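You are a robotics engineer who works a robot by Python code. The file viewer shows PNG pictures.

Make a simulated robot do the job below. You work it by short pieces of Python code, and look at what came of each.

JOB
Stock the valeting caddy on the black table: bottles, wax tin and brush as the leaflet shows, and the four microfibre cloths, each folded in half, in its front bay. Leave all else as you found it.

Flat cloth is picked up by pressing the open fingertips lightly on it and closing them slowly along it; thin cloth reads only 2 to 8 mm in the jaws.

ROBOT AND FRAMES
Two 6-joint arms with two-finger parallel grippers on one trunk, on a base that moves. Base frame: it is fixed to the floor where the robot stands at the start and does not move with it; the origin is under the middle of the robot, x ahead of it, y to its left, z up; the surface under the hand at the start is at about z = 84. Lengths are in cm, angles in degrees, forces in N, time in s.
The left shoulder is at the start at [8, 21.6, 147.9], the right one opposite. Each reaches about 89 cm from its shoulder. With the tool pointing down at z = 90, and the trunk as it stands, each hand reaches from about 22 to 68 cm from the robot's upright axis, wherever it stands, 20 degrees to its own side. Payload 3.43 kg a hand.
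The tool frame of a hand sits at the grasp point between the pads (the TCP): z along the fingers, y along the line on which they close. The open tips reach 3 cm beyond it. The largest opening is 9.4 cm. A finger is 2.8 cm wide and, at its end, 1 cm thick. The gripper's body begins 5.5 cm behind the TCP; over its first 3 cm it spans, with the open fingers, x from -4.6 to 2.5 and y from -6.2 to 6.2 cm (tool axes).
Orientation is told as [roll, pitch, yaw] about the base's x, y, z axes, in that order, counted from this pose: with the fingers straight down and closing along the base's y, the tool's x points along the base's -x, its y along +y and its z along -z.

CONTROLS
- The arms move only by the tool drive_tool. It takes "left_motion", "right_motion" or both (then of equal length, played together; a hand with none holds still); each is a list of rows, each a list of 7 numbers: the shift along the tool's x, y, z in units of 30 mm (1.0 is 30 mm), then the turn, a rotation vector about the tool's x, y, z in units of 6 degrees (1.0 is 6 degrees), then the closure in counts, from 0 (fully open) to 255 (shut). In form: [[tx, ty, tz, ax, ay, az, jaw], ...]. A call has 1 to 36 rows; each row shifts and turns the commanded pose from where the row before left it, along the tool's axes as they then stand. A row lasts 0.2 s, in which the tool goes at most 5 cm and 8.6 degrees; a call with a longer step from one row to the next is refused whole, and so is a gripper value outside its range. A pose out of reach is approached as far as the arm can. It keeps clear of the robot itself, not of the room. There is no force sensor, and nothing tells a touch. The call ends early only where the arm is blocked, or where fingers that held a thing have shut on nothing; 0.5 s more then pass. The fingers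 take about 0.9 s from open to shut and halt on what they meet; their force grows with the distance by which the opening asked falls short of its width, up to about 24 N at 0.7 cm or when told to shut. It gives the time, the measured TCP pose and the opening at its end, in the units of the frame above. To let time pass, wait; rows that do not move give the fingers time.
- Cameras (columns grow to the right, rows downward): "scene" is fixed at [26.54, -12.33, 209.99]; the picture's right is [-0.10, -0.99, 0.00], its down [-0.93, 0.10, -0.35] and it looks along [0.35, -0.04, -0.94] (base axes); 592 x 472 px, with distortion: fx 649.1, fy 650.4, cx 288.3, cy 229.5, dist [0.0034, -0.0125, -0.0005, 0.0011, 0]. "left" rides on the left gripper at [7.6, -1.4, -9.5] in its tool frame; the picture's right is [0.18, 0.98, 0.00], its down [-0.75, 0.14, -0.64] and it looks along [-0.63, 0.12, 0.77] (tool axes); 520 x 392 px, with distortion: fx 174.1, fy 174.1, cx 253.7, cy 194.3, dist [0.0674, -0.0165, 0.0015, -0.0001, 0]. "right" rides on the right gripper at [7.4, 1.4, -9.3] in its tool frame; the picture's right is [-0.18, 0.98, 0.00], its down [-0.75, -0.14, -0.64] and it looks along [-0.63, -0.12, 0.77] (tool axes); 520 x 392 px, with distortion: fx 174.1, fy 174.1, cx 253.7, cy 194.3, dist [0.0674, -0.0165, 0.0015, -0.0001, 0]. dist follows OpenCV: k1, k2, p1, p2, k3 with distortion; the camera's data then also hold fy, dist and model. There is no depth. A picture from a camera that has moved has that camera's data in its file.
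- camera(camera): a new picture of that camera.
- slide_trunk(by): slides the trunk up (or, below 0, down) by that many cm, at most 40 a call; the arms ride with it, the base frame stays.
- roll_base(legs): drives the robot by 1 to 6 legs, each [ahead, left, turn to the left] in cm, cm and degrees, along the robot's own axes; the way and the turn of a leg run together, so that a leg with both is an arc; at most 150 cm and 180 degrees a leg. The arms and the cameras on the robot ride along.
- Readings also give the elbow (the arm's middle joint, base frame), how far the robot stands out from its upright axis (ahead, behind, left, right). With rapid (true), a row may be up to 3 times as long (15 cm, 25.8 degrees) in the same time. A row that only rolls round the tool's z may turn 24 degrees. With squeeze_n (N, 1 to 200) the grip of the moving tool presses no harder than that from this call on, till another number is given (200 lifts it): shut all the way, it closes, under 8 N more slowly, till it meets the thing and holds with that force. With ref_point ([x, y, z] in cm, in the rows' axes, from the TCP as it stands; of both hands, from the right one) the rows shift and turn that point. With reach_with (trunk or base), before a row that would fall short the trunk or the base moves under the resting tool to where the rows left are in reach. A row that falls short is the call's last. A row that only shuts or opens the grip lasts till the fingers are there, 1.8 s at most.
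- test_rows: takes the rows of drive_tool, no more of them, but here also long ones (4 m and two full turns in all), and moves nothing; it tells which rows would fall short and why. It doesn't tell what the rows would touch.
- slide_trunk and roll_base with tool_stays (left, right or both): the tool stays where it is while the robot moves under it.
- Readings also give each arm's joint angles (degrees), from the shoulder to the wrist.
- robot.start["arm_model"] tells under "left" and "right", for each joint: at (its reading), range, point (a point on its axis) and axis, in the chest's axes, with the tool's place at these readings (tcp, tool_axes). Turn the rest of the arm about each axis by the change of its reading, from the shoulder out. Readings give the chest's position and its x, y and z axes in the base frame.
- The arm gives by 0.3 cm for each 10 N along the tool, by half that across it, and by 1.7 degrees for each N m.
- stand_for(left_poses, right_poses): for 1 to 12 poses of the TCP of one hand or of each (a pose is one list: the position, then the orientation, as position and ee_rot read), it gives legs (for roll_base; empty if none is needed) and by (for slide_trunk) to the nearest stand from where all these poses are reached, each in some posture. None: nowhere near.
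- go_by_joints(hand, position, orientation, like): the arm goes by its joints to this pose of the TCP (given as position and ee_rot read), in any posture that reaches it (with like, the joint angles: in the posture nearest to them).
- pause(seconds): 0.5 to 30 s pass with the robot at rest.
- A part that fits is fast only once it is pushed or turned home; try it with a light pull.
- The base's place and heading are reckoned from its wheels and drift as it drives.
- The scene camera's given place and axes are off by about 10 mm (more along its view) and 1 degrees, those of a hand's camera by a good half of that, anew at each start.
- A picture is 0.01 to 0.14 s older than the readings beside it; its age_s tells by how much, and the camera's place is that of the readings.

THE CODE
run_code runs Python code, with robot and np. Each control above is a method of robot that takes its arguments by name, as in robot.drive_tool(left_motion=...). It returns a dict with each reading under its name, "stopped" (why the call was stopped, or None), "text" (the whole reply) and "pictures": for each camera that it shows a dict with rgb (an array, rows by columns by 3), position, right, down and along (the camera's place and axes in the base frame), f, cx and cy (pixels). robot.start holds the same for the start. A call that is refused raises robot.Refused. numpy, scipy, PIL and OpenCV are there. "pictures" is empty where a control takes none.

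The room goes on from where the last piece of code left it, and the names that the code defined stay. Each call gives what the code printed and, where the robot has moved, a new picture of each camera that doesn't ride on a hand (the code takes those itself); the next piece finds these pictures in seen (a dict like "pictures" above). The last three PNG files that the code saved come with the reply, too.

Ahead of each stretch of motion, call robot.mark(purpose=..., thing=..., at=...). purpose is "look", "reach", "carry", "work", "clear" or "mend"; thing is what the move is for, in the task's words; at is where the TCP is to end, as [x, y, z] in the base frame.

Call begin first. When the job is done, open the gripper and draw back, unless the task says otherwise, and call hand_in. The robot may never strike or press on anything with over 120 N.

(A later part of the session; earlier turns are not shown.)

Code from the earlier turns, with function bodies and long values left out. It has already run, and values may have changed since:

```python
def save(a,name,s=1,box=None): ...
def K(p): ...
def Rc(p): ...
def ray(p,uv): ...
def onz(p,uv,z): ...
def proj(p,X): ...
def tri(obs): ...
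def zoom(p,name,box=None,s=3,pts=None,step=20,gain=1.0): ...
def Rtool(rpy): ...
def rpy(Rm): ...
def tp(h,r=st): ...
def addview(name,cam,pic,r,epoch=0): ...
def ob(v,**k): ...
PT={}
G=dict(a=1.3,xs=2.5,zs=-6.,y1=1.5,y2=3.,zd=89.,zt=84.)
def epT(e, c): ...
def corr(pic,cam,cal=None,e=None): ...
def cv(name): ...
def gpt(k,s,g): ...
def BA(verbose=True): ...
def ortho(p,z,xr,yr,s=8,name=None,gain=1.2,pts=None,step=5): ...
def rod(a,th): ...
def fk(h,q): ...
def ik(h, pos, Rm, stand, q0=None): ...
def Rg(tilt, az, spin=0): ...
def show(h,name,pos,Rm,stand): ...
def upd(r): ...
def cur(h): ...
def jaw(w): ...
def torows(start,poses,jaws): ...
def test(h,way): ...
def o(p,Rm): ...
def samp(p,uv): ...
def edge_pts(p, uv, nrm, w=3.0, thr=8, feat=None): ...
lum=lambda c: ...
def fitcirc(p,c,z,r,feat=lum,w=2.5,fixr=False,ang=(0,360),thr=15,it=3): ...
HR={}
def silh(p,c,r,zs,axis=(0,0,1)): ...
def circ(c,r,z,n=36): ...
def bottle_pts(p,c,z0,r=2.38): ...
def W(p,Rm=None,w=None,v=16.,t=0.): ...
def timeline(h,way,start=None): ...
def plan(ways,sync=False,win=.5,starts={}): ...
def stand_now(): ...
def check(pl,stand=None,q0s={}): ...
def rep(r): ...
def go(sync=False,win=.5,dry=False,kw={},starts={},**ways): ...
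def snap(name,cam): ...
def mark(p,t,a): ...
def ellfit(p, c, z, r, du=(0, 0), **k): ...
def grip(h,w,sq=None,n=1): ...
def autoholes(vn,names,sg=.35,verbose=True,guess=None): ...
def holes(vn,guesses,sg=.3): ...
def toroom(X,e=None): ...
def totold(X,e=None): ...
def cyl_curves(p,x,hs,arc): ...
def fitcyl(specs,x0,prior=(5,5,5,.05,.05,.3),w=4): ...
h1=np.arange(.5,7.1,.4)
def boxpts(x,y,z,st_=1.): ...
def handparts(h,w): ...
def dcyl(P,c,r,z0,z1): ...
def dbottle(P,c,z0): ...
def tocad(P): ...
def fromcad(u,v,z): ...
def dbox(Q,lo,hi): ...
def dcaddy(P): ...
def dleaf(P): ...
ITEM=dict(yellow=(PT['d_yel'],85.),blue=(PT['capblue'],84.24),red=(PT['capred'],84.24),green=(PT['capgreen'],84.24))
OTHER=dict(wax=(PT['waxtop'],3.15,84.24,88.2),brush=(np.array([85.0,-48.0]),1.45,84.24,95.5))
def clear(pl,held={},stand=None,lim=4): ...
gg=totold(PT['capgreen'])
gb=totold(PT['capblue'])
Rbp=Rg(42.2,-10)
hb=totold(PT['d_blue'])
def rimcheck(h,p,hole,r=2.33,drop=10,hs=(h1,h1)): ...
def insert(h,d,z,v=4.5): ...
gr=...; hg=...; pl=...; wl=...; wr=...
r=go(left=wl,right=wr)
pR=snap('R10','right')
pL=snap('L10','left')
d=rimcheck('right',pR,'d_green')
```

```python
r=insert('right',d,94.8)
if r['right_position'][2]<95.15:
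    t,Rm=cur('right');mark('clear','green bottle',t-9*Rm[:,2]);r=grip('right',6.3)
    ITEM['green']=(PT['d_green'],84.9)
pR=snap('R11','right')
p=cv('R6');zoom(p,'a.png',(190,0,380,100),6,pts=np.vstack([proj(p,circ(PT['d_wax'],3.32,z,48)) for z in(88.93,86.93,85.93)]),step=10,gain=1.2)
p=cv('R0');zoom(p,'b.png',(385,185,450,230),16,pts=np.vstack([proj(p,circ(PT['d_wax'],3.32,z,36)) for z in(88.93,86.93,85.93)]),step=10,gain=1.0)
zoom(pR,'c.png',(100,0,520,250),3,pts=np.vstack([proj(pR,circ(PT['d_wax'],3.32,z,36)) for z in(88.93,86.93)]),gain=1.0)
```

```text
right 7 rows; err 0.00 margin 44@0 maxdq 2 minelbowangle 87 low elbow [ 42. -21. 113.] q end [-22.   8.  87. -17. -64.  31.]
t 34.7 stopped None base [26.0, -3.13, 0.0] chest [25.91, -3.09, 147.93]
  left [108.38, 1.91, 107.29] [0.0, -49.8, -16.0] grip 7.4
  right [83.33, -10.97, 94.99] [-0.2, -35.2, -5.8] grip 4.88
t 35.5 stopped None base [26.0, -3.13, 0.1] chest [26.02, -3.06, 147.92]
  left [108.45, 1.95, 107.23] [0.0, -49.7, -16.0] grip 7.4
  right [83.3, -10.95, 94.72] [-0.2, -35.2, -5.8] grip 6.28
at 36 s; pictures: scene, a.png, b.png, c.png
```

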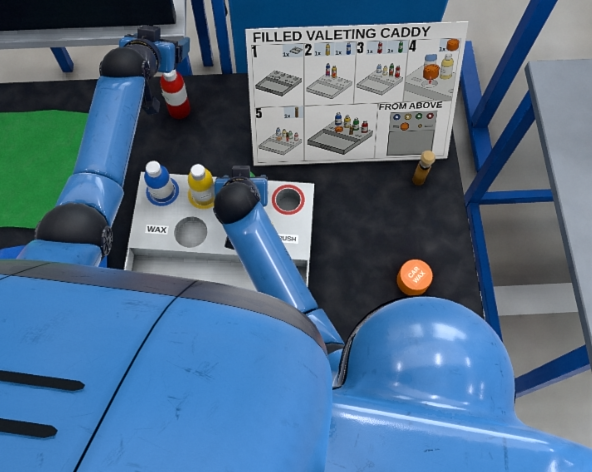

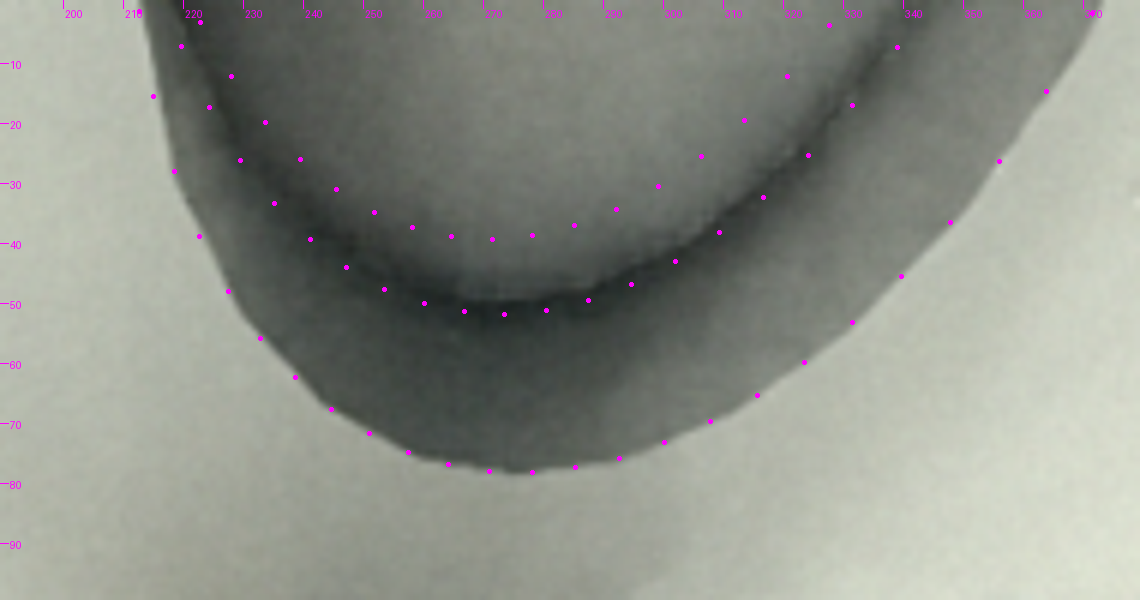

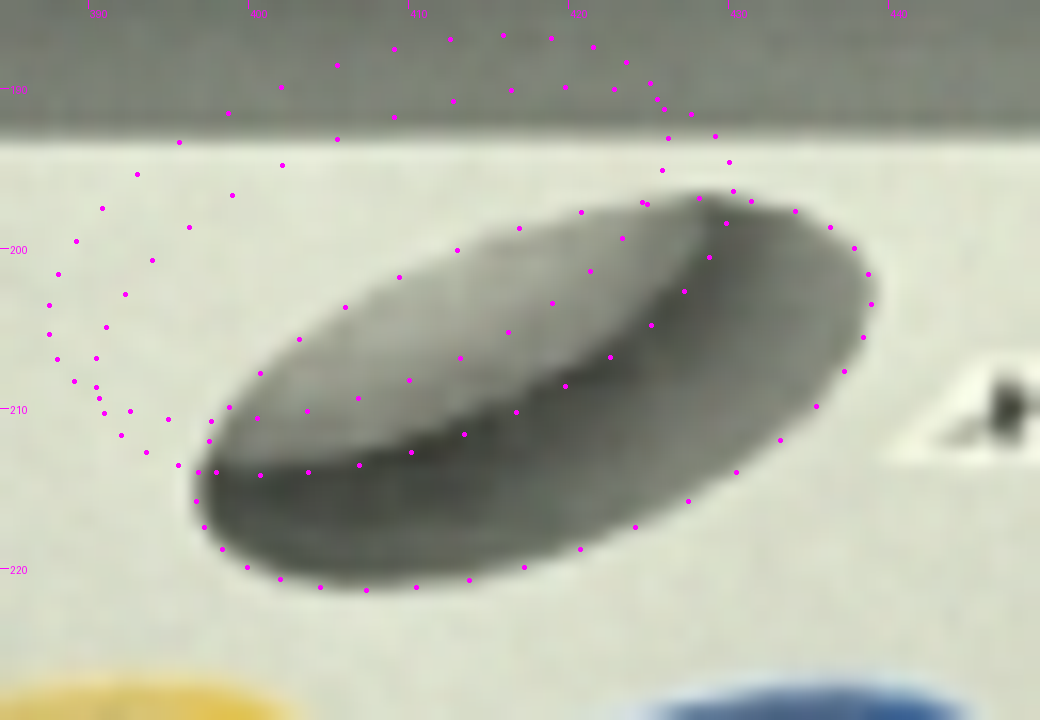

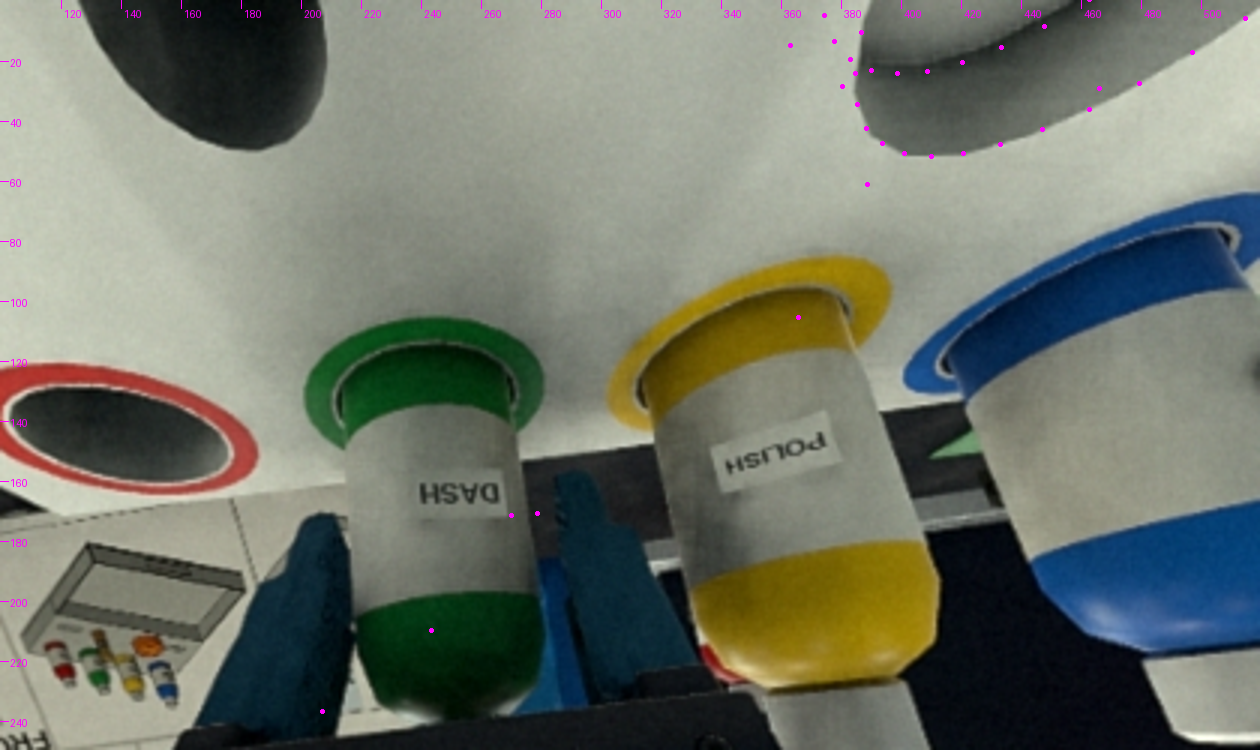

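```python
Rw=Rg(9,-28)
gw=totold(PT['waxtop']);gw[2]=84.24+2.7+.6;gw=gw-2.4*Rw[:,2];print(gw)
t,Rm=cur('right')
wr=[W(t-8*Rm[:,2],v=14),W([72,-24,103.5],Rg(24,-18),8,v=18),W(gw+[0,0,13],Rw,8.8,v=16)]
pl=plan(dict(right=wr));check(pl);clear(pl)
pl=go(right=wr,dry=True)
```

```text
[ 63.   -42.45  89.91]
right 17 rows; err 0.01 margin 6@16 maxdq 6 minelbowangle 89 low elbow [ 34. -25. 112.] q end [  32.   -4.  122.    1. -109.   -4.]
right near: fing-green 0.7@1, fing-yellow 1.2@0, body-green 1.6@0, body-yellow 2.5@0, fing-caddy 3.0@0
right 17 rows; err 0.01 margin 6@16 maxdq 6 minelbowangle 89 low elbow [ 34. -25. 112.] q end [  32.   -4.  122.    1. -109.   -4.]
every row is in reach
at 36 s; pictures: scene
```

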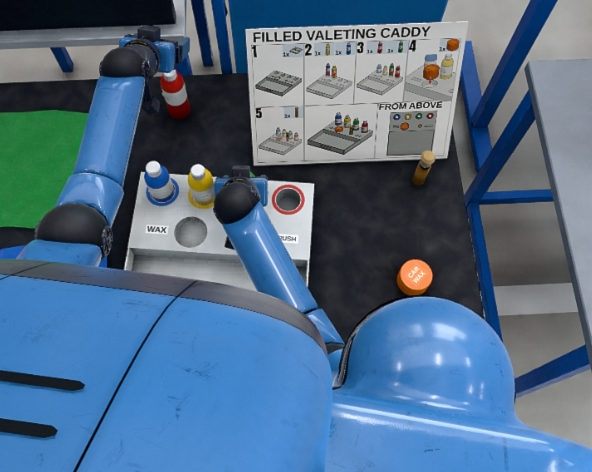

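```python
mark('reach','wax tin',gw)
r=go(right=wr)
pR=snap('R12','right');s=snap('S12','scene')
f=fitcirc(pR,PT['waxtop'],PT['waxtop'][2],3.15,feat=lambda c:-c.mean(-1),w=3);print(f['c'],PT['waxtop'],f['r'],f['n'])
zoom(pR,'a.png',(100,0,420,260),3.5,pts=np.vstack([proj(pR,circ(PT['waxtop'],3.15,z,24)) for z in(84.24,PT['waxtop'][2])]),gain=1.3)
```

```text
right 17 rows; err 0.01 margin 6@16 maxdq 6 minelbowangle 89 low elbow [ 34. -25. 112.] q end [  32.   -4.  122.    1. -109.   -4.]
t 39.3 stopped None base [26.0, -3.13, 0.1] chest [25.94, -3.07, 147.92]
  left [108.4, 1.93, 107.27] [0.0, -49.8, -16.0] grip 7.4
  right [62.96, -42.42, 102.99] [0.2, -9.1, -28.0] grip 8.76
[ 63.01 -42.9 ] [ 63.09 -42.78  88.18] 3.12 72
at 39 s; pictures: scene, a.png
```

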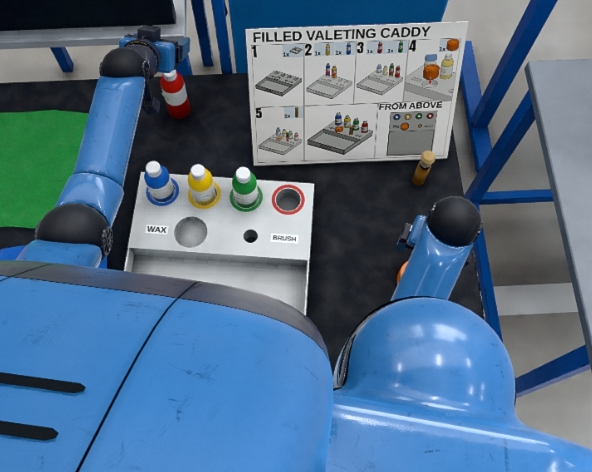

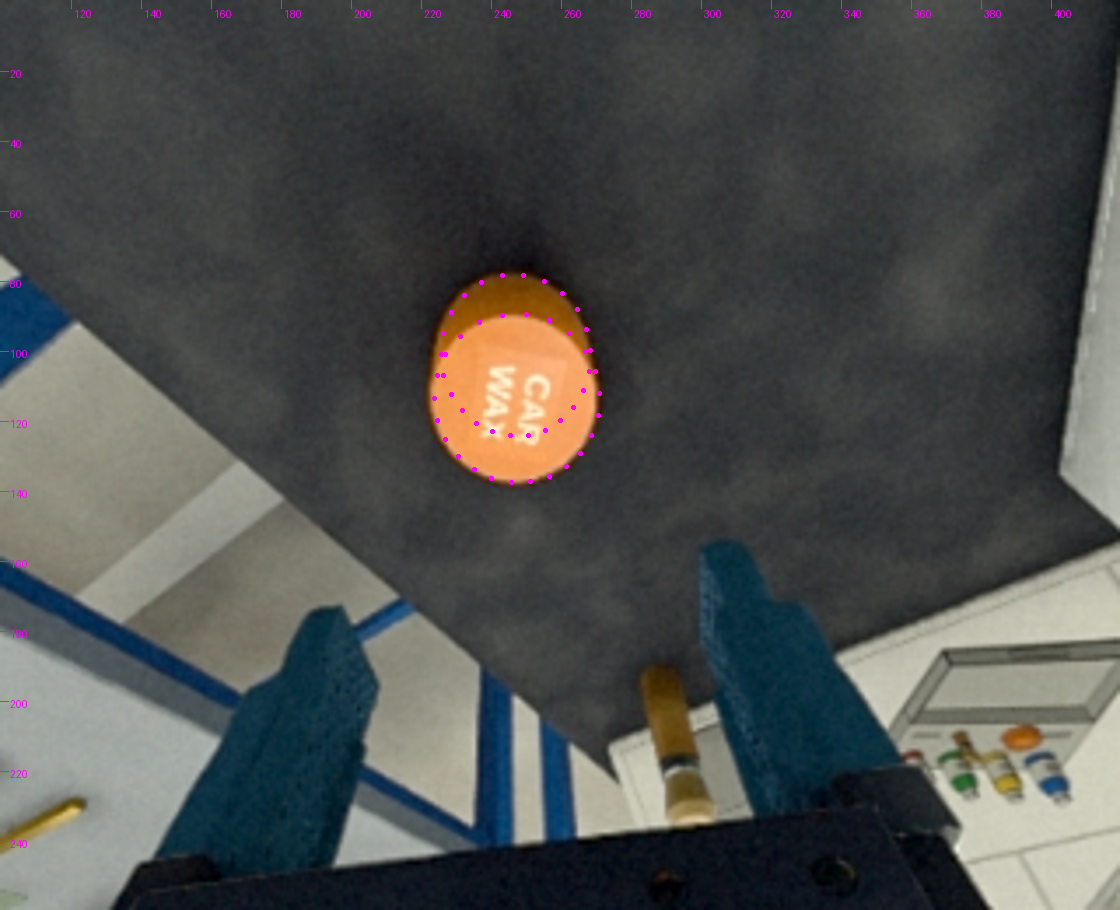

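```python
ob('R12',waxtop=(*f['uv'],.2))
mark('reach','red bottle (left hand) and wax tin (right hand)',gr)
r=upd(robot.slide_trunk(by=-13));rep(r)
pR=snap('R13','right');pL=snap('L13','left')
t=toroom(cur('left')[0])
x,ee=fitcyl([(pL,(h1,h1),(115,245))],[*PT['capred'][:2],84.24,0,0,2.35],prior=(5,5,.02,.002,.002,.05),w=3);print('red - tcp',x[:3]-t)
f=fitcirc(pR,PT['waxtop'],PT['waxtop'][2],3.15,feat=lambda c:-c.mean(-1),w=3);t,Rm=cur('right');print(f['c'],PT['waxtop'],f['r'],f['n'],'tip pt',toroom(t+2.4*Rm[:,2]))
zoom(pR,'a.png',(140,40,380,260),4,pts=np.vstack([proj(pR,circ(PT['waxtop'],3.15,z,24)) for z in(84.24,PT['waxtop'][2])]),gain=1.3)
zoom(pL,'b.png',(160,0,360,250),4,pts=np.vstack(ee),gain=1.5)
```

```text
t 41.4 stopped None base [26.0, -3.13, 0.0] chest [25.94, -3.09, 134.92]
  left [108.42, 1.89, 94.31] [0.0, -49.8, -16.0] grip 7.4
  right [62.97, -42.44, 90.06] [0.1, -9.2, -28.0] grip 8.76
cyl bottom [108.27   1.8   84.24] tilt deg [-0.05  0.01] r 2.40 rms 0.35 n 54 sd [0.03 0.01 0.02]
red - tcp [  0.14   0.02 -10.07]
[ 62.99 -42.84] [ 63.09 -42.78  88.18] 3.094 72 tip pt [ 63.06 -42.77  87.69]
at 41 s; pictures: scene, a.png, b.png
```

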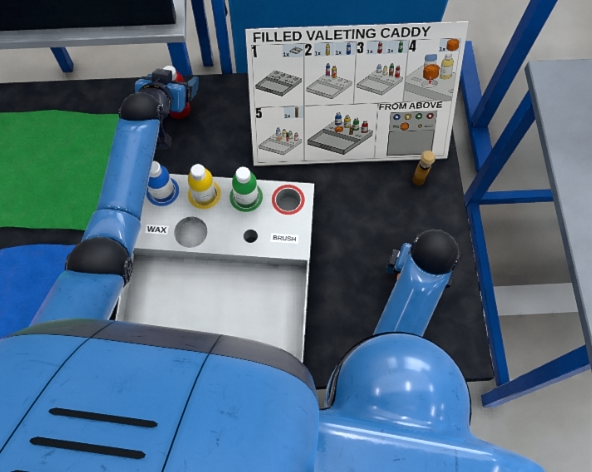

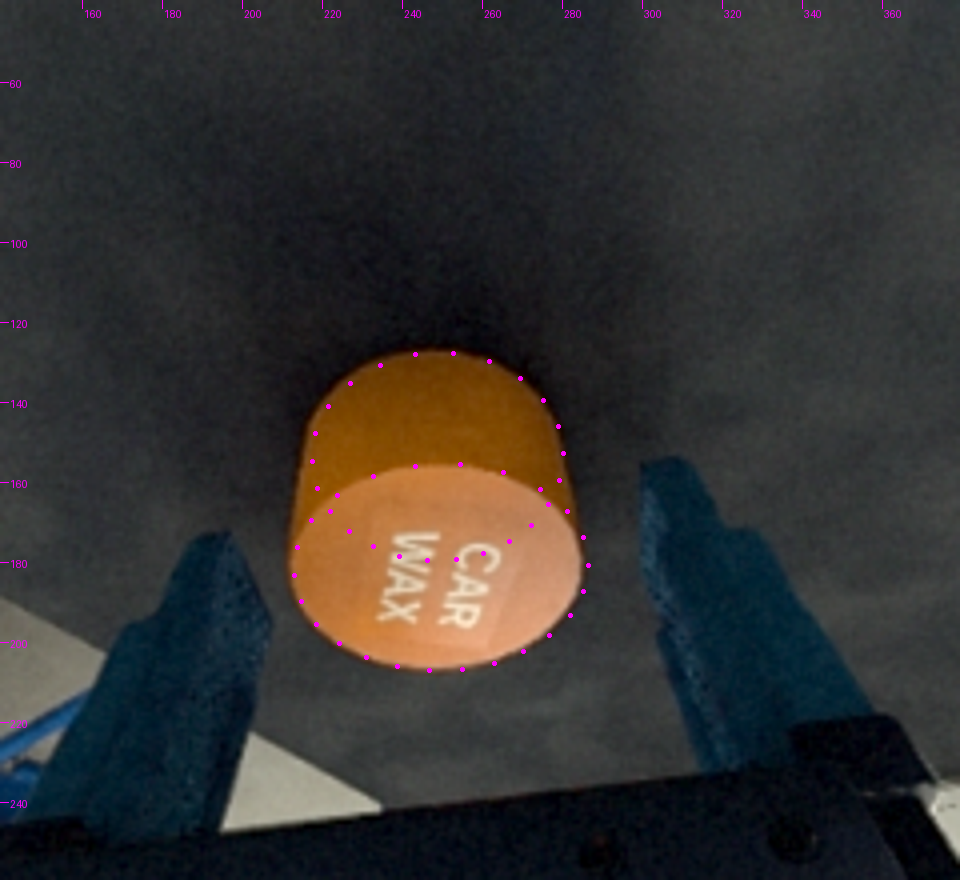

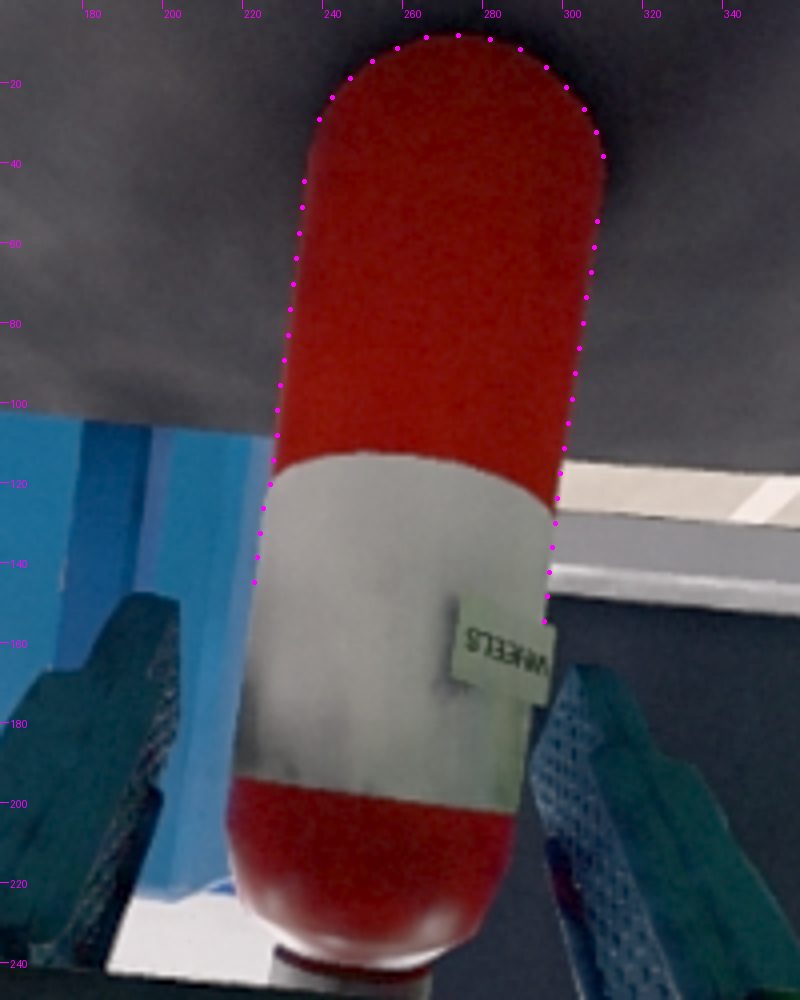

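```python
tl,Rl=cur('left');tr,Rr2=cur('right')
r=go(left=[W(tl+[.1,0,-.05],w=6.2,t=.4)],right=[W(tr+[-.05,-.05,-.2],w=7.6,t=.4)],win=.2)
r=grip(['left','right'],0,16)
pR=snap('R14','right');pL=snap('L14','left')
GRP={h:cur(h) for h in('left','right')}
f=fitcirc(pR,PT['waxtop'],PT['waxtop'][2],3.1,feat=lambda c:-c.mean(-1),w=3);print('tin',f['c'],f['r'],f['n'],toroom(GRP['right'][0]))
tin0=f
if 4.5<r['left_grip_width']<5.3 and 5.8<r['right_grip_width']<6.9:
    hr=totold(PT['d_red']);hr[2]=G['zd']+10+.4
    mark('carry','red bottle',[hr[0],hr[1],94.9])
    r=upd(robot.slide_trunk(by=13));rep(r)
    pR=snap('R15','right');pL=snap('L15','left')
    Rrp=Rg(49.8,-22)
    t,Rm=cur('left')
    wl=[W([100,-2,113],v=16),W([hr[0]+1,hr[1]+1,113],Rrp,v=18),W(hr+[0,0,3],v=14),W(hr,v=6)]
    pl=plan(dict(left=wl+[W(hr-[0,0,4.5])],right=[W(None)]));check(pl);clear(pl,{'left':'red','right':'wax'})
zoom(pR,'a.png',(140,40,380,260),3,gain=1.3)
zoom(pL,'b.png',(160,0,360,250),3,gain=1.5)
```

```text
left 3 rows; err 0.00 margin 37@2 maxdq 0 minelbowangle 39 low elbow [ 63.  13. 113.] q end [-11.  48.  39.   6. -37.  -7.]
right 3 rows; err 0.00 margin 6@0 maxdq 0 minelbowangle 122 low elbow [ 35. -25.  99.] q end [  32.   -4.  122.    1. -109.   -4.]
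t 42.7 stopped None base [26.0, -3.13, 0.0] chest [25.95, -3.09, 134.92]
  left [108.5, 1.87, 94.23] [0.0, -49.8, -16.0] grip 6.2
  right [62.93, -42.45, 89.79] [0.0, -8.8, -28.0] grip 7.56
t 44.3 stopped None base [26.0, -3.13, 0.0] chest [25.92, -3.08, 134.92]
  left [108.54, 1.88, 94.22] [0.0, -49.7, -16.0] grip 5.04
  right [62.97, -42.47, 89.82] [0.0, -8.8, -28.0] grip 6.34
tin [ 63.06 -42.79] 3.098 70 [ 62.72 -42.62  89.82]
t 46.5 stopped None base [26.0, -3.13, 0.0] chest [26.01, -3.11, 147.94]
  left [108.6, 1.89, 107.08] [0.0, -49.7, -16.0] grip 5.04
  right [62.98, -42.5, 102.76] [-0.1, -8.8, -28.0] grip 6.34
left 21 rows; err 0.01 margin 40@0 maxdq 11 minelbowangle 42 low elbow [ 44.   9. 114.] q end [-44.  18.  66. -26. -40.  35.]
right 21 rows; err 0.00 margin 6@0 maxdq 0 minelbowangle 122 low elbow [ 35. -25. 112.] q end [  31.   -4.  122.    0. -109.   -4.]
left near: load-caddy -2.1@20, load-table 0.6@20, body-green 1.3@20, fing-green 1.9@18, cam-caddy 2.6@20, fing-caddy 2.9@20, load-green 3.6@13
right near: 
hands 16.2@15
at 46 s; pictures: scene, a.png, b.png
```

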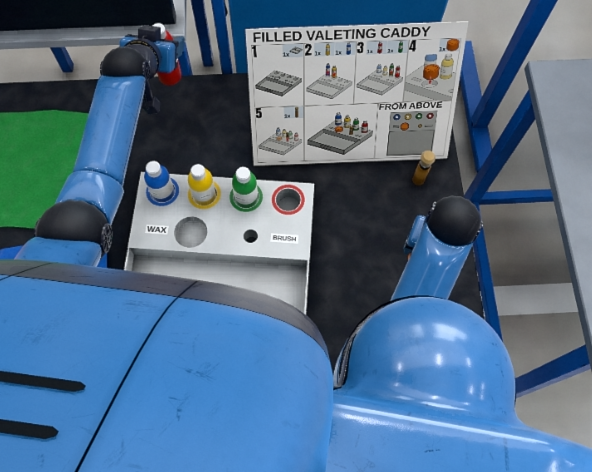

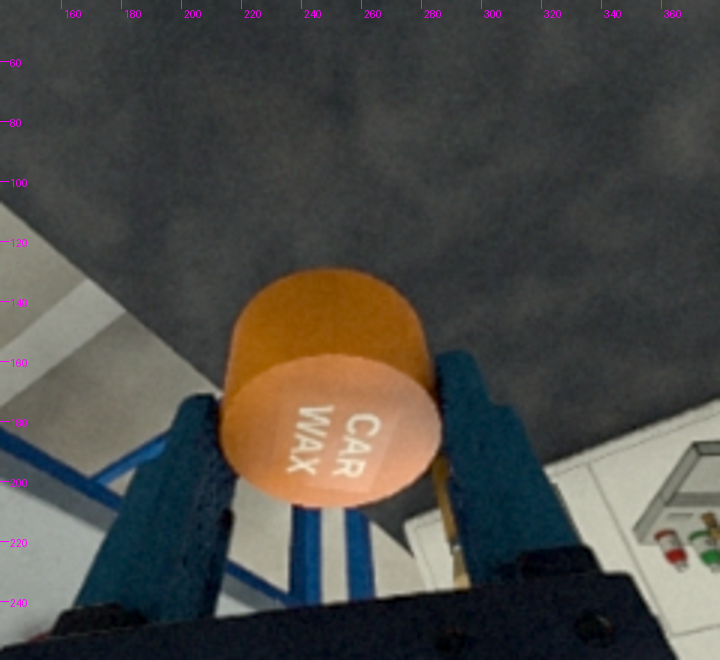

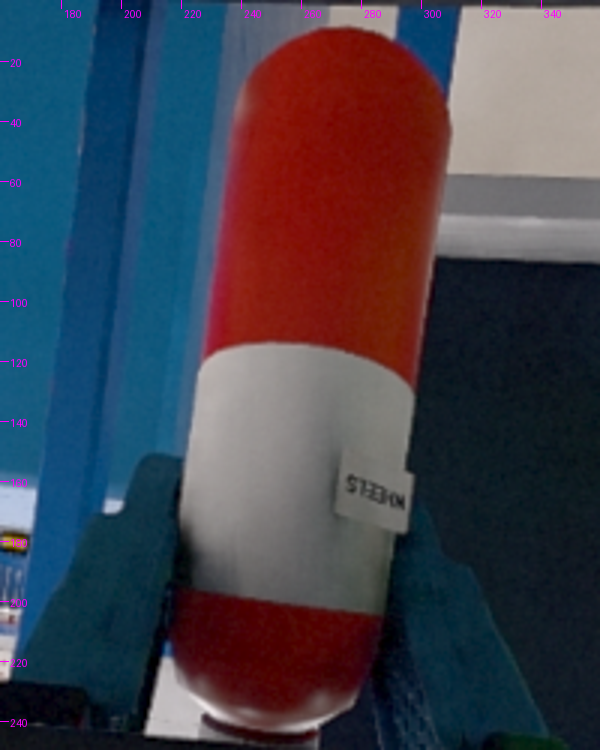

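```python
Rrp=Rg(49.8,-16)
wl=[W([100,-2,112.5],v=16),W([hr[0]+1,hr[1],112.5],Rrp,v=18),W(hr+[0,0,3],v=14),W(hr,v=6)]
pl=plan(dict(left=wl+[W(hr-[0,0,4.5])],right=[W(None)]));check(pl);clear(pl,{'left':'red','right':'wax'})
r=go(left=wl)
pL=snap('L16','left')
d=rimcheck('left',pL,'d_red')
```

```text
left 21 rows; err 0.01 margin 40@0 maxdq 11 minelbowangle 42 low elbow [ 44.   8. 115.] q end [-46.  20.  64. -34. -43.  46.]
right 21 rows; err 0.00 margin 6@0 maxdq 0 minelbowangle 122 low elbow [ 35. -25. 112.] q end [  31.   -4.  122.    0. -109.   -4.]
left near: load-caddy -2.1@20, load-table 0.6@20, body-green 1.8@20, fing-green 2.1@19, cam-caddy 2.7@20, fing-caddy 2.9@20, load-green 3.6@9
right near: 
hands 15.2@14
left 19 rows; err 0.01 margin 40@0 maxdq 11 minelbowangle 42 low elbow [ 44.   8. 115.] q end [-46.  18.  74. -29. -51.  40.]
t 50.8 stopped None base [26.0, -3.13, 0.1] chest [25.99, -3.12, 147.94]
  left [81.84, -19.55, 99.36] [0.0, -49.7, -16.0] grip 5.04
  right [62.97, -42.52, 102.8] [-0.1, -8.8, -28.0] grip 6.34
cyl bottom [ 81.55 -19.66  89.36] tilt deg [-0.44 -0.05] r 2.35 rms 0.58 n 53 sd [0.03 0.01 0.02]
hole seen [ 81.5  -19.67] model [ 81.52 -19.65] n 51  foot - hole [0.04 0.02] foot - tcp [ -0.02   0.02 -10.  ]
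at 51 s; pictures: scene, a.png
```

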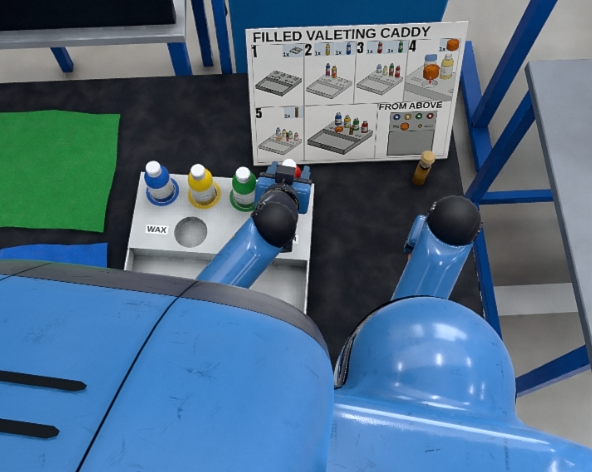

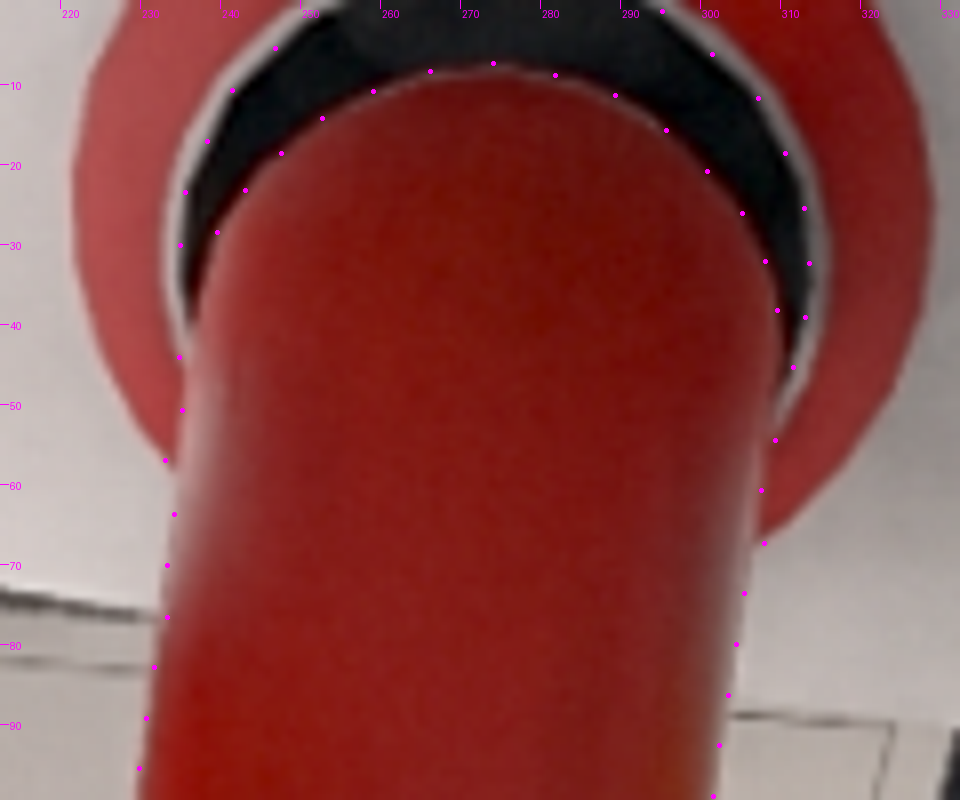

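```python
r=insert('left',d,94.82)
if r['left_position'][2]<95.2:
    t,Rm=cur('left');mark('clear','red bottle',t-9*Rm[:,2]);r=grip('left',6.4)
    ITEM['red']=(PT['d_red'],84.9)
    def Rcl(h,az=0,tilt=0): return Rg(tilt,az,-90 if h=='left' else 90)
    t,Rm=cur('left')
    wl=[W(t-8*Rm[:,2],v=14),W([71,-8,107],Rg(42,-14,-15),v=20),W([72,14,108],Rg(28,-5,-50),v=20),W([83,27,108],Rcl('left',-2),6,v=20)]
    Rwp=Rg(8.8,-12);hw=totold(PT['d_wax'])-.38*np.array([np.cos(np.radians(-12)),np.sin(np.radians(-12)),0]);hw[2]=G['zd']+5.58+.35
    wr=[W(None,t=1.8),W([70,-12,101],Rg(8.8,-16),v=20),W(hw+[0,0,3],Rwp,v=16),W(hw,v=6)]
    pl=plan(dict(left=wl,right=wr));check(pl);clear(pl,{'right':'wax'})
    pl=go(left=wl,right=wr,dry=True)
p=cv('L0');print('feet',[onz(p,u,3) for u in((400,104),(403,103),(440,105),(470,124),(519,125))])
p=cv('S3');print('right foot',[onz(p,u,3) for u in((396,400),(397,412),(445,386))])
```

```text
left 7 rows; err 0.01 margin 61@5 maxdq 2 minelbowangle 64 low elbow [ 45.   8. 115.] q end [-46.  20.  64. -33. -43.  46.]
t 52.3 stopped None base [26.0, -3.13, 0.1] chest [25.95, -3.09, 147.95]
  left [81.82, -19.62, 95.01] [0.0, -49.9, -16.0] grip 5.04
  right [62.95, -42.51, 102.82] [-0.1, -8.8, -28.0] grip 6.34
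t 53.1 stopped None base [26.0, -3.13, 0.0] chest [25.98, -3.11, 147.94]
  left [81.85, -19.53, 94.84] [0.0, -49.9, -16.0] grip 6.44
  right [62.97, -42.52, 102.8] [-0.1, -8.8, -28.0] grip 6.34
left 27 rows; err 0.01 margin -2@20 maxdq 11 minelbowangle 66 low elbow [ 34.  18. 112.] q end [  10.   27.   90.   -0. -117. -102.]
right 27 rows; err 0.00 margin 6@0 maxdq 8 minelbowangle 78 low elbow [ 34. -25. 112.] q end [-34.  19.  78.  -6. -91.  45.]
left near: fing-red 0.8@1, fing-green 1.2@0, body-red 2.1@0, body-green 2.3@0, cam-caddy 3.1@0, fing-caddy 3.3@0
right near: fing-caddy 2.7@26
hands 15.3@2
left 27 rows; err 0.01 margin -2@20 maxdq 11 minelbowangle 66 low elbow [ 34.  18. 112.] q end [  10.   27.   90.   -0. -117. -102.]
right 27 rows; err 0.00 margin 6@0 maxdq 8 minelbowangle 78 low elbow [ 34. -25. 112.] q end [-34.  19.  78.  -6. -91.  45.]
left hand would fall short: row 19, 20 (row 19: joint 5 at its end (1 is at the shoulder); short by 2.0 cm and 6.0 degrees; no clear posture reaches the last pose from here; it does with the base -7.1 cm ahead and 7.1 to the left; it does with the tool turned by [15.0, -1.0, 0.0] degrees about the base axes; with reach_with the robot looks for a place from which the rows are in reach)
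feet [array([55.56, 95.61,  3.  ]), array([54.87, 96.84,  3.  ]), array([ 52.69, 117.13,   3.  ]), array([ 58.82, 142.51,   3.  ]), array([ 54.39, 170.97,   3.  ])]
right foot [array([ 49.08, -50.25,   3.  ]), array([ 45.49, -49.92,   3.  ]), array([ 51.55, -66.24,   3.  ])]
at 53 s; pictures: scene
```

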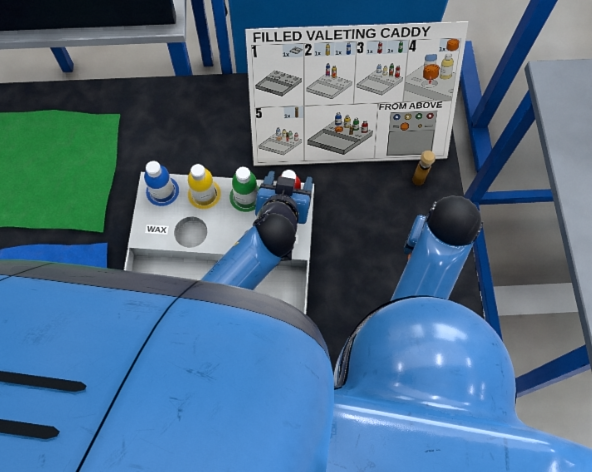

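```python
wl=[W(t-8*Rm[:,2],v=14),W([71,-8,106.5],Rg(42,-14,-15),v=20),W([73,14,107],Rg(30,-5,-50),v=20),W([83,27,107],Rcl('left',-2,15),6,v=20)]
pl=plan(dict(left=wl,right=wr));check(pl);clear(pl,{'right':'wax'})
mark('carry','wax tin',[hw[0],hw[1],92.3])
r=go(left=wl,right=wr)
pR=snap('R17','right');pL=snap('L17','left')
t=toroom(cur('right')[0]);ztop=t[2]-(89.82-88.18)
f=fitcirc(pR,t+[.37,-.08,0],ztop,3.1,feat=lambda c:-c[...,0]+c[...,2],w=3,thr=8);print('tin top',f['c'],f['r'],f['n'],'tcp',t)
a0=np.degrees(np.arctan2(*(pR['position']-PT['d_wax'])[[1,0]]))
fb=fitcirc(pR,f['c'],ztop-3.94,3.1,feat=lambda c:-c[...,0]+c[...,2],w=3,thr=8,fixr=True,ang=(a0-65,a0+65));print('tin foot',fb['c'],fb['n'])
fh=fitcirc(pR,PT['d_wax'],G['zd'],3.32,fixr=True,ang=(a0-80,a0+80),w=2);print('hole',fh['c'],fh['n'],PT['d_wax'])
zoom(pR,'a.png',(180,90,320,230),7,pts=np.vstack([f['e'][::3],fb['e'][::4],fh['e'][::4]]),gain=1.3,step=10)
zoom(pL,'b.png',None,2.4,gain=1.3)
```

```text
left 27 rows; err 0.01 margin 11@19 maxdq 11 minelbowangle 66 low elbow [ 34.  19. 112.] q end [  12.   18.  100.    4. -104. -102.]
right 27 rows; err 0.00 margin 6@0 maxdq 8 minelbowangle 78 low elbow [ 34. -25. 112.] q end [-34.  19.  78.  -6. -91.  45.]
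left near: fing-red 0.8@1, fing-green 1.2@0, body-red 2.1@0, body-green 2.3@0, cam-caddy 3.1@0, fing-caddy 3.3@0
right near: fing-caddy 2.7@26
hands 15.3@2
left 27 rows; err 0.01 margin 11@19 maxdq 11 minelbowangle 66 low elbow [ 34.  19. 112.] q end [  12.   18.  100.    4. -104. -102.]
right 27 rows; err 0.00 margin 6@0 maxdq 8 minelbowangle 78 low elbow [ 34. -25. 112.] q end [-34.  19.  78.  -6. -91.  45.]
t 58.8 stopped None base [26.0, -3.13, 0.1] chest [25.97, -3.06, 147.94]
  left [82.96, 27.02, 106.95] [15.1, -0.3, -92.0] grip 6.16
  right [76.57, 0.78, 94.88] [0.0, -8.8, -11.8] grip 6.34
tin top [76.64  0.56] 3.119 47 tcp [76.28  0.64 94.88]
tin foot [76.56  0.59] 72
hole [76.6  0.5] 72 [76.64  0.5  88.92]
at 59 s; pictures: scene, a.png, b.png
```

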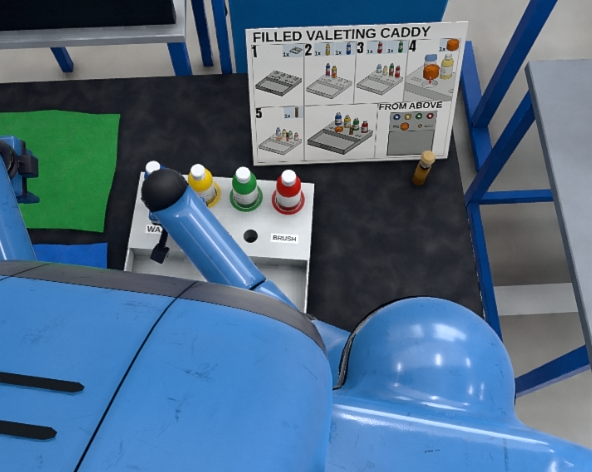

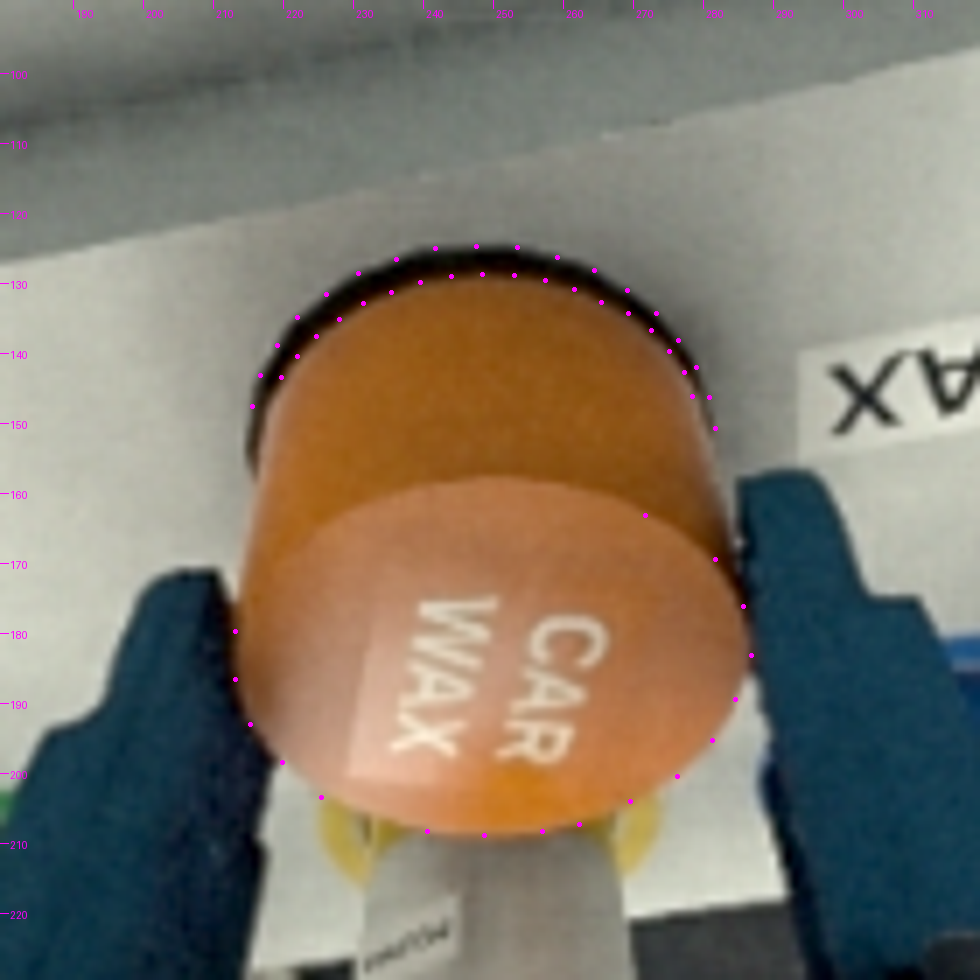

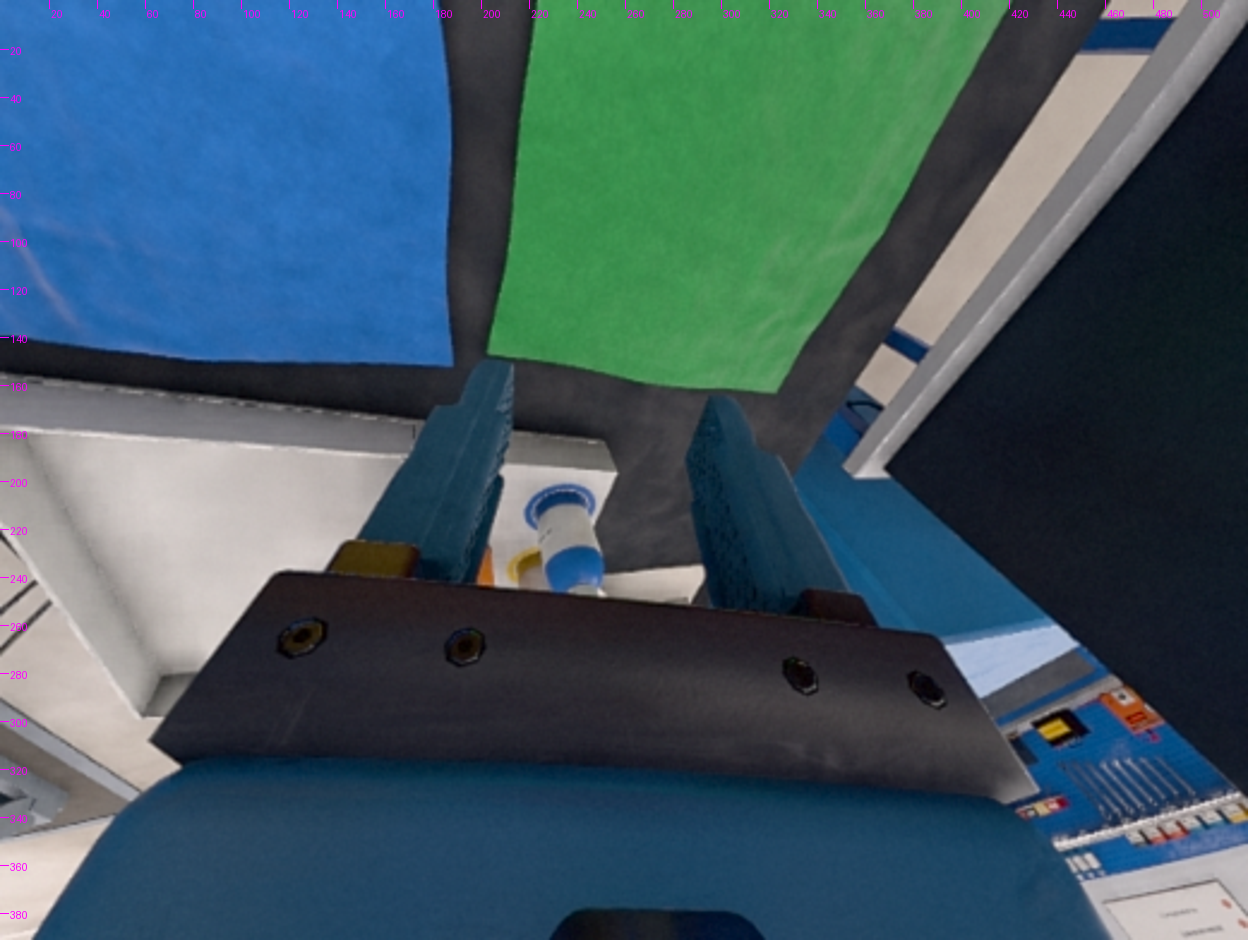

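```python
ob('L17',t_bfar=(187.7,151.5,.5),t_gnear=(202.5,146.3,.5),t_gfar=(322.5,162,.5),d_fl=(256.5,196,.6))
r=insert('right',(fb['c']+f['c'])/2-fh['c']+[0,.02],92.28,v=3.5)
if r['right_position'][2]<92.7:
    t,Rm=cur('right');mark('clear','wax tin',t+[0,0,7]);r=grip('right',7.8)
    OTHER['wax']=(PT['d_wax'],3.15,86.75,90.7)
pR=snap('R18','right');s=snap('S18','scene')
f=fitcirc(pR,PT['d_wax'],90.7,3.1,feat=lambda c:-c[...,0]+c[...,2],w=3,thr=8);print('tin top',f['c'],f['r'],f['n'],PT['d_wax'])
top=tri([(s,(427.8,154.7)),(cv('R12'),(297.3,233.0))]);print(top)
p=cv('R12');zoom(p,'a.png',(270,180,320,245),12,step=5,gain=1.5,pts=np.vstack([proj(p,circ(top[0],1.2,z,12)) for z in (84.24,91.5,top[0][2])]))
zoom(s,'b.png',(400,140,450,195),14,step=5,gain=1.5,pts=np.vstack([proj(s,circ(top[0],1.2,z,12)) for z in (84.24,91.5,top[0][2])]))
zoom(pR,'c.png',(160,80,340,240),4,gain=1.3)
```

```text
right 6 rows; err 0.01 margin 24@0 maxdq 1 minelbowangle 73 low elbow [ 47. -16. 115.] q end [-33.  19.  73.  -6. -86.  45.]
t 60.3 stopped None base [26.0, -3.13, 0.0] chest [25.83, -3.11, 147.95]
  left [82.88, 26.98, 107.02] [15.2, -0.3, -92.0] grip 6.16
  right [76.59, 0.65, 92.61] [0.0, -8.9, -11.9] grip 6.34
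t 61.1 stopped None base [26.01, -3.13, 0.1] chest [26.03, -3.04, 147.93]
  left [83.0, 27.04, 106.92] [15.1, -0.3, -92.0] grip 6.16
  right [76.68, 0.69, 92.35] [0.0, -8.9, -11.9] grip 7.84
tin top [76.92  0.33] 3.185 46 [76.64  0.5  88.92]
(array([ 85.49, -48.29,  94.59]), [array([0.3, 0. ]), array([ 0.3, -0.1])])
at 61 s; pictures: scene, a.png, b.png, c.png
```

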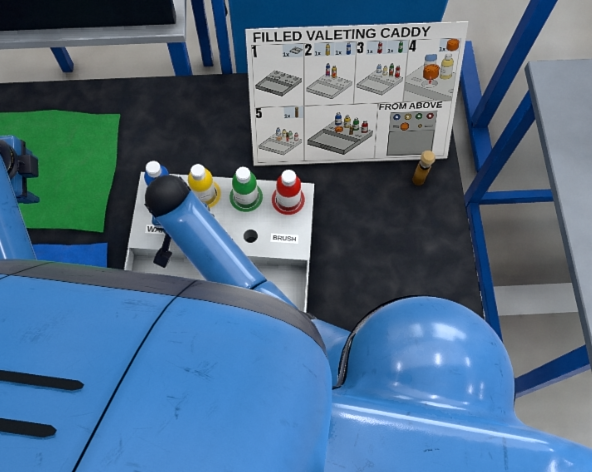

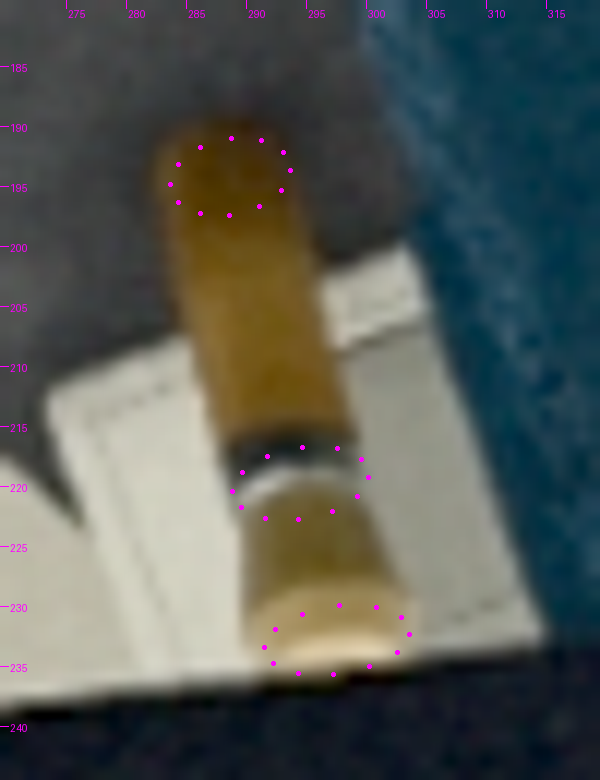

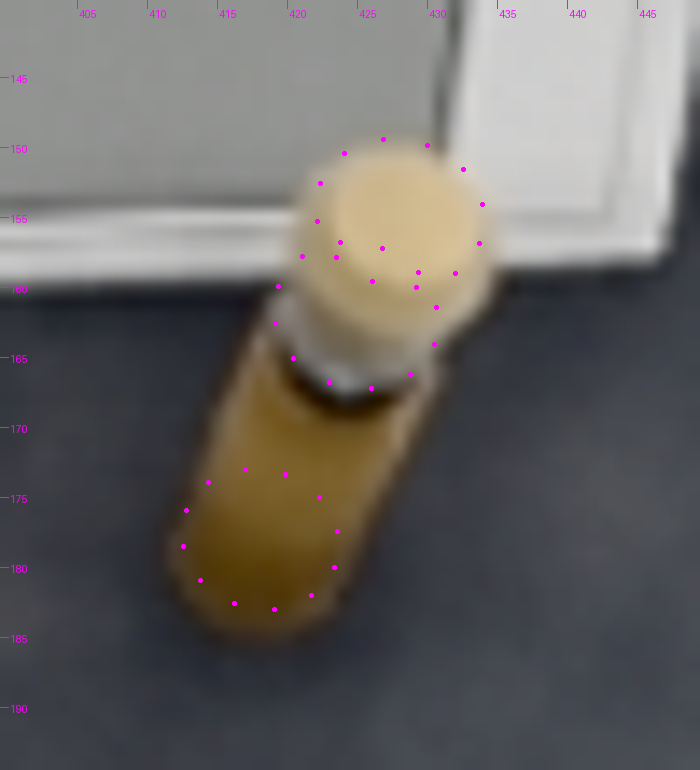

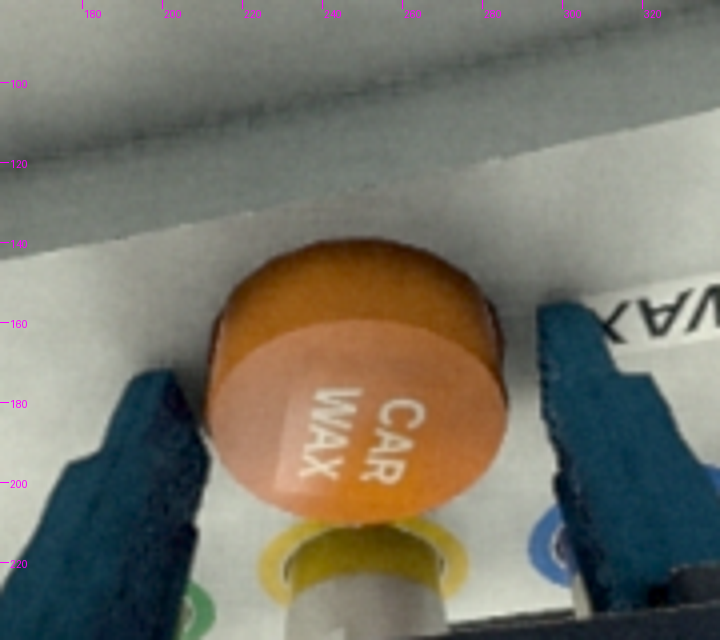

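```python
OTHER['wax']=(PT['d_wax'],3.15,87,91)
BR=np.array([85.2,-48.25,90.7]);OTHER['brush']=(BR,1.3,84.24,94.8)
Rbr=Rg(45,-25);gbr=totold(BR)-1.5*Rbr[:,2]
t,Rm=cur('right')
wr=[W(t+[-1,0,6],v=12),W([72,-22,100],Rg(28,-18),6,v=22),W(gbr-11*Rbr[:,2],Rbr,5.4,v=20),W(gbr-6*Rbr[:,2],v=10)]
pl=plan(dict(right=wr+[W(gbr)]));check(pl);clear(pl)
mark('reach','brush',gbr)
r=go(right=wr)
pR=snap('R19','right');s=snap('S19','scene')
hh=np.arange(.4,6.1,.4)
x,ee=fitcyl([(pR,(hh,hh),(115,245))],[BR[0],BR[1],84.24,0,0,1.25],prior=(5,5,.02,.002,.002,.3),w=3)
zoom(pR,'a.png',(190,40,320,230),5.5,step=10,gain=1.5,pts=np.vstack(ee))
zoom(s,'b.png',(130,150,330,270),6,step=10)
```

```text
right 21 rows; err 0.00 margin 18@4 maxdq 7 minelbowangle 74 low elbow [ 34. -25. 112.] q end [ 24.  10.  75.  -1. -40.   1.]
right near: fing-wax 0.7@0, fing-caddy 0.8@0, fing-brush 1.4@20, body-brush 3.2@20, fing-red 3.4@8, body-yellow 3.7@0
right 19 rows; err 0.00 margin 18@4 maxdq 7 minelbowangle 74 low elbow [ 34. -25. 112.] q end [ 24.   2.  92.  -1. -49.   1.]
t 65.3 stopped None base [26.0, -3.13, 0.0] chest [25.93, -3.07, 147.94]
  left [82.94, 27.01, 106.97] [15.1, -0.3, -92.0] grip 6.16
  right [80.42, -45.94, 95.95] [0.0, -44.8, -25.2] grip 5.56
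cyl bottom [ 84.99 -48.14  84.24] tilt deg [0.   0.01] r 1.27 rms 0.30 n 46 sd [0.04 0.03 0.02]
at 65 s; pictures: scene, a.png, b.png
```

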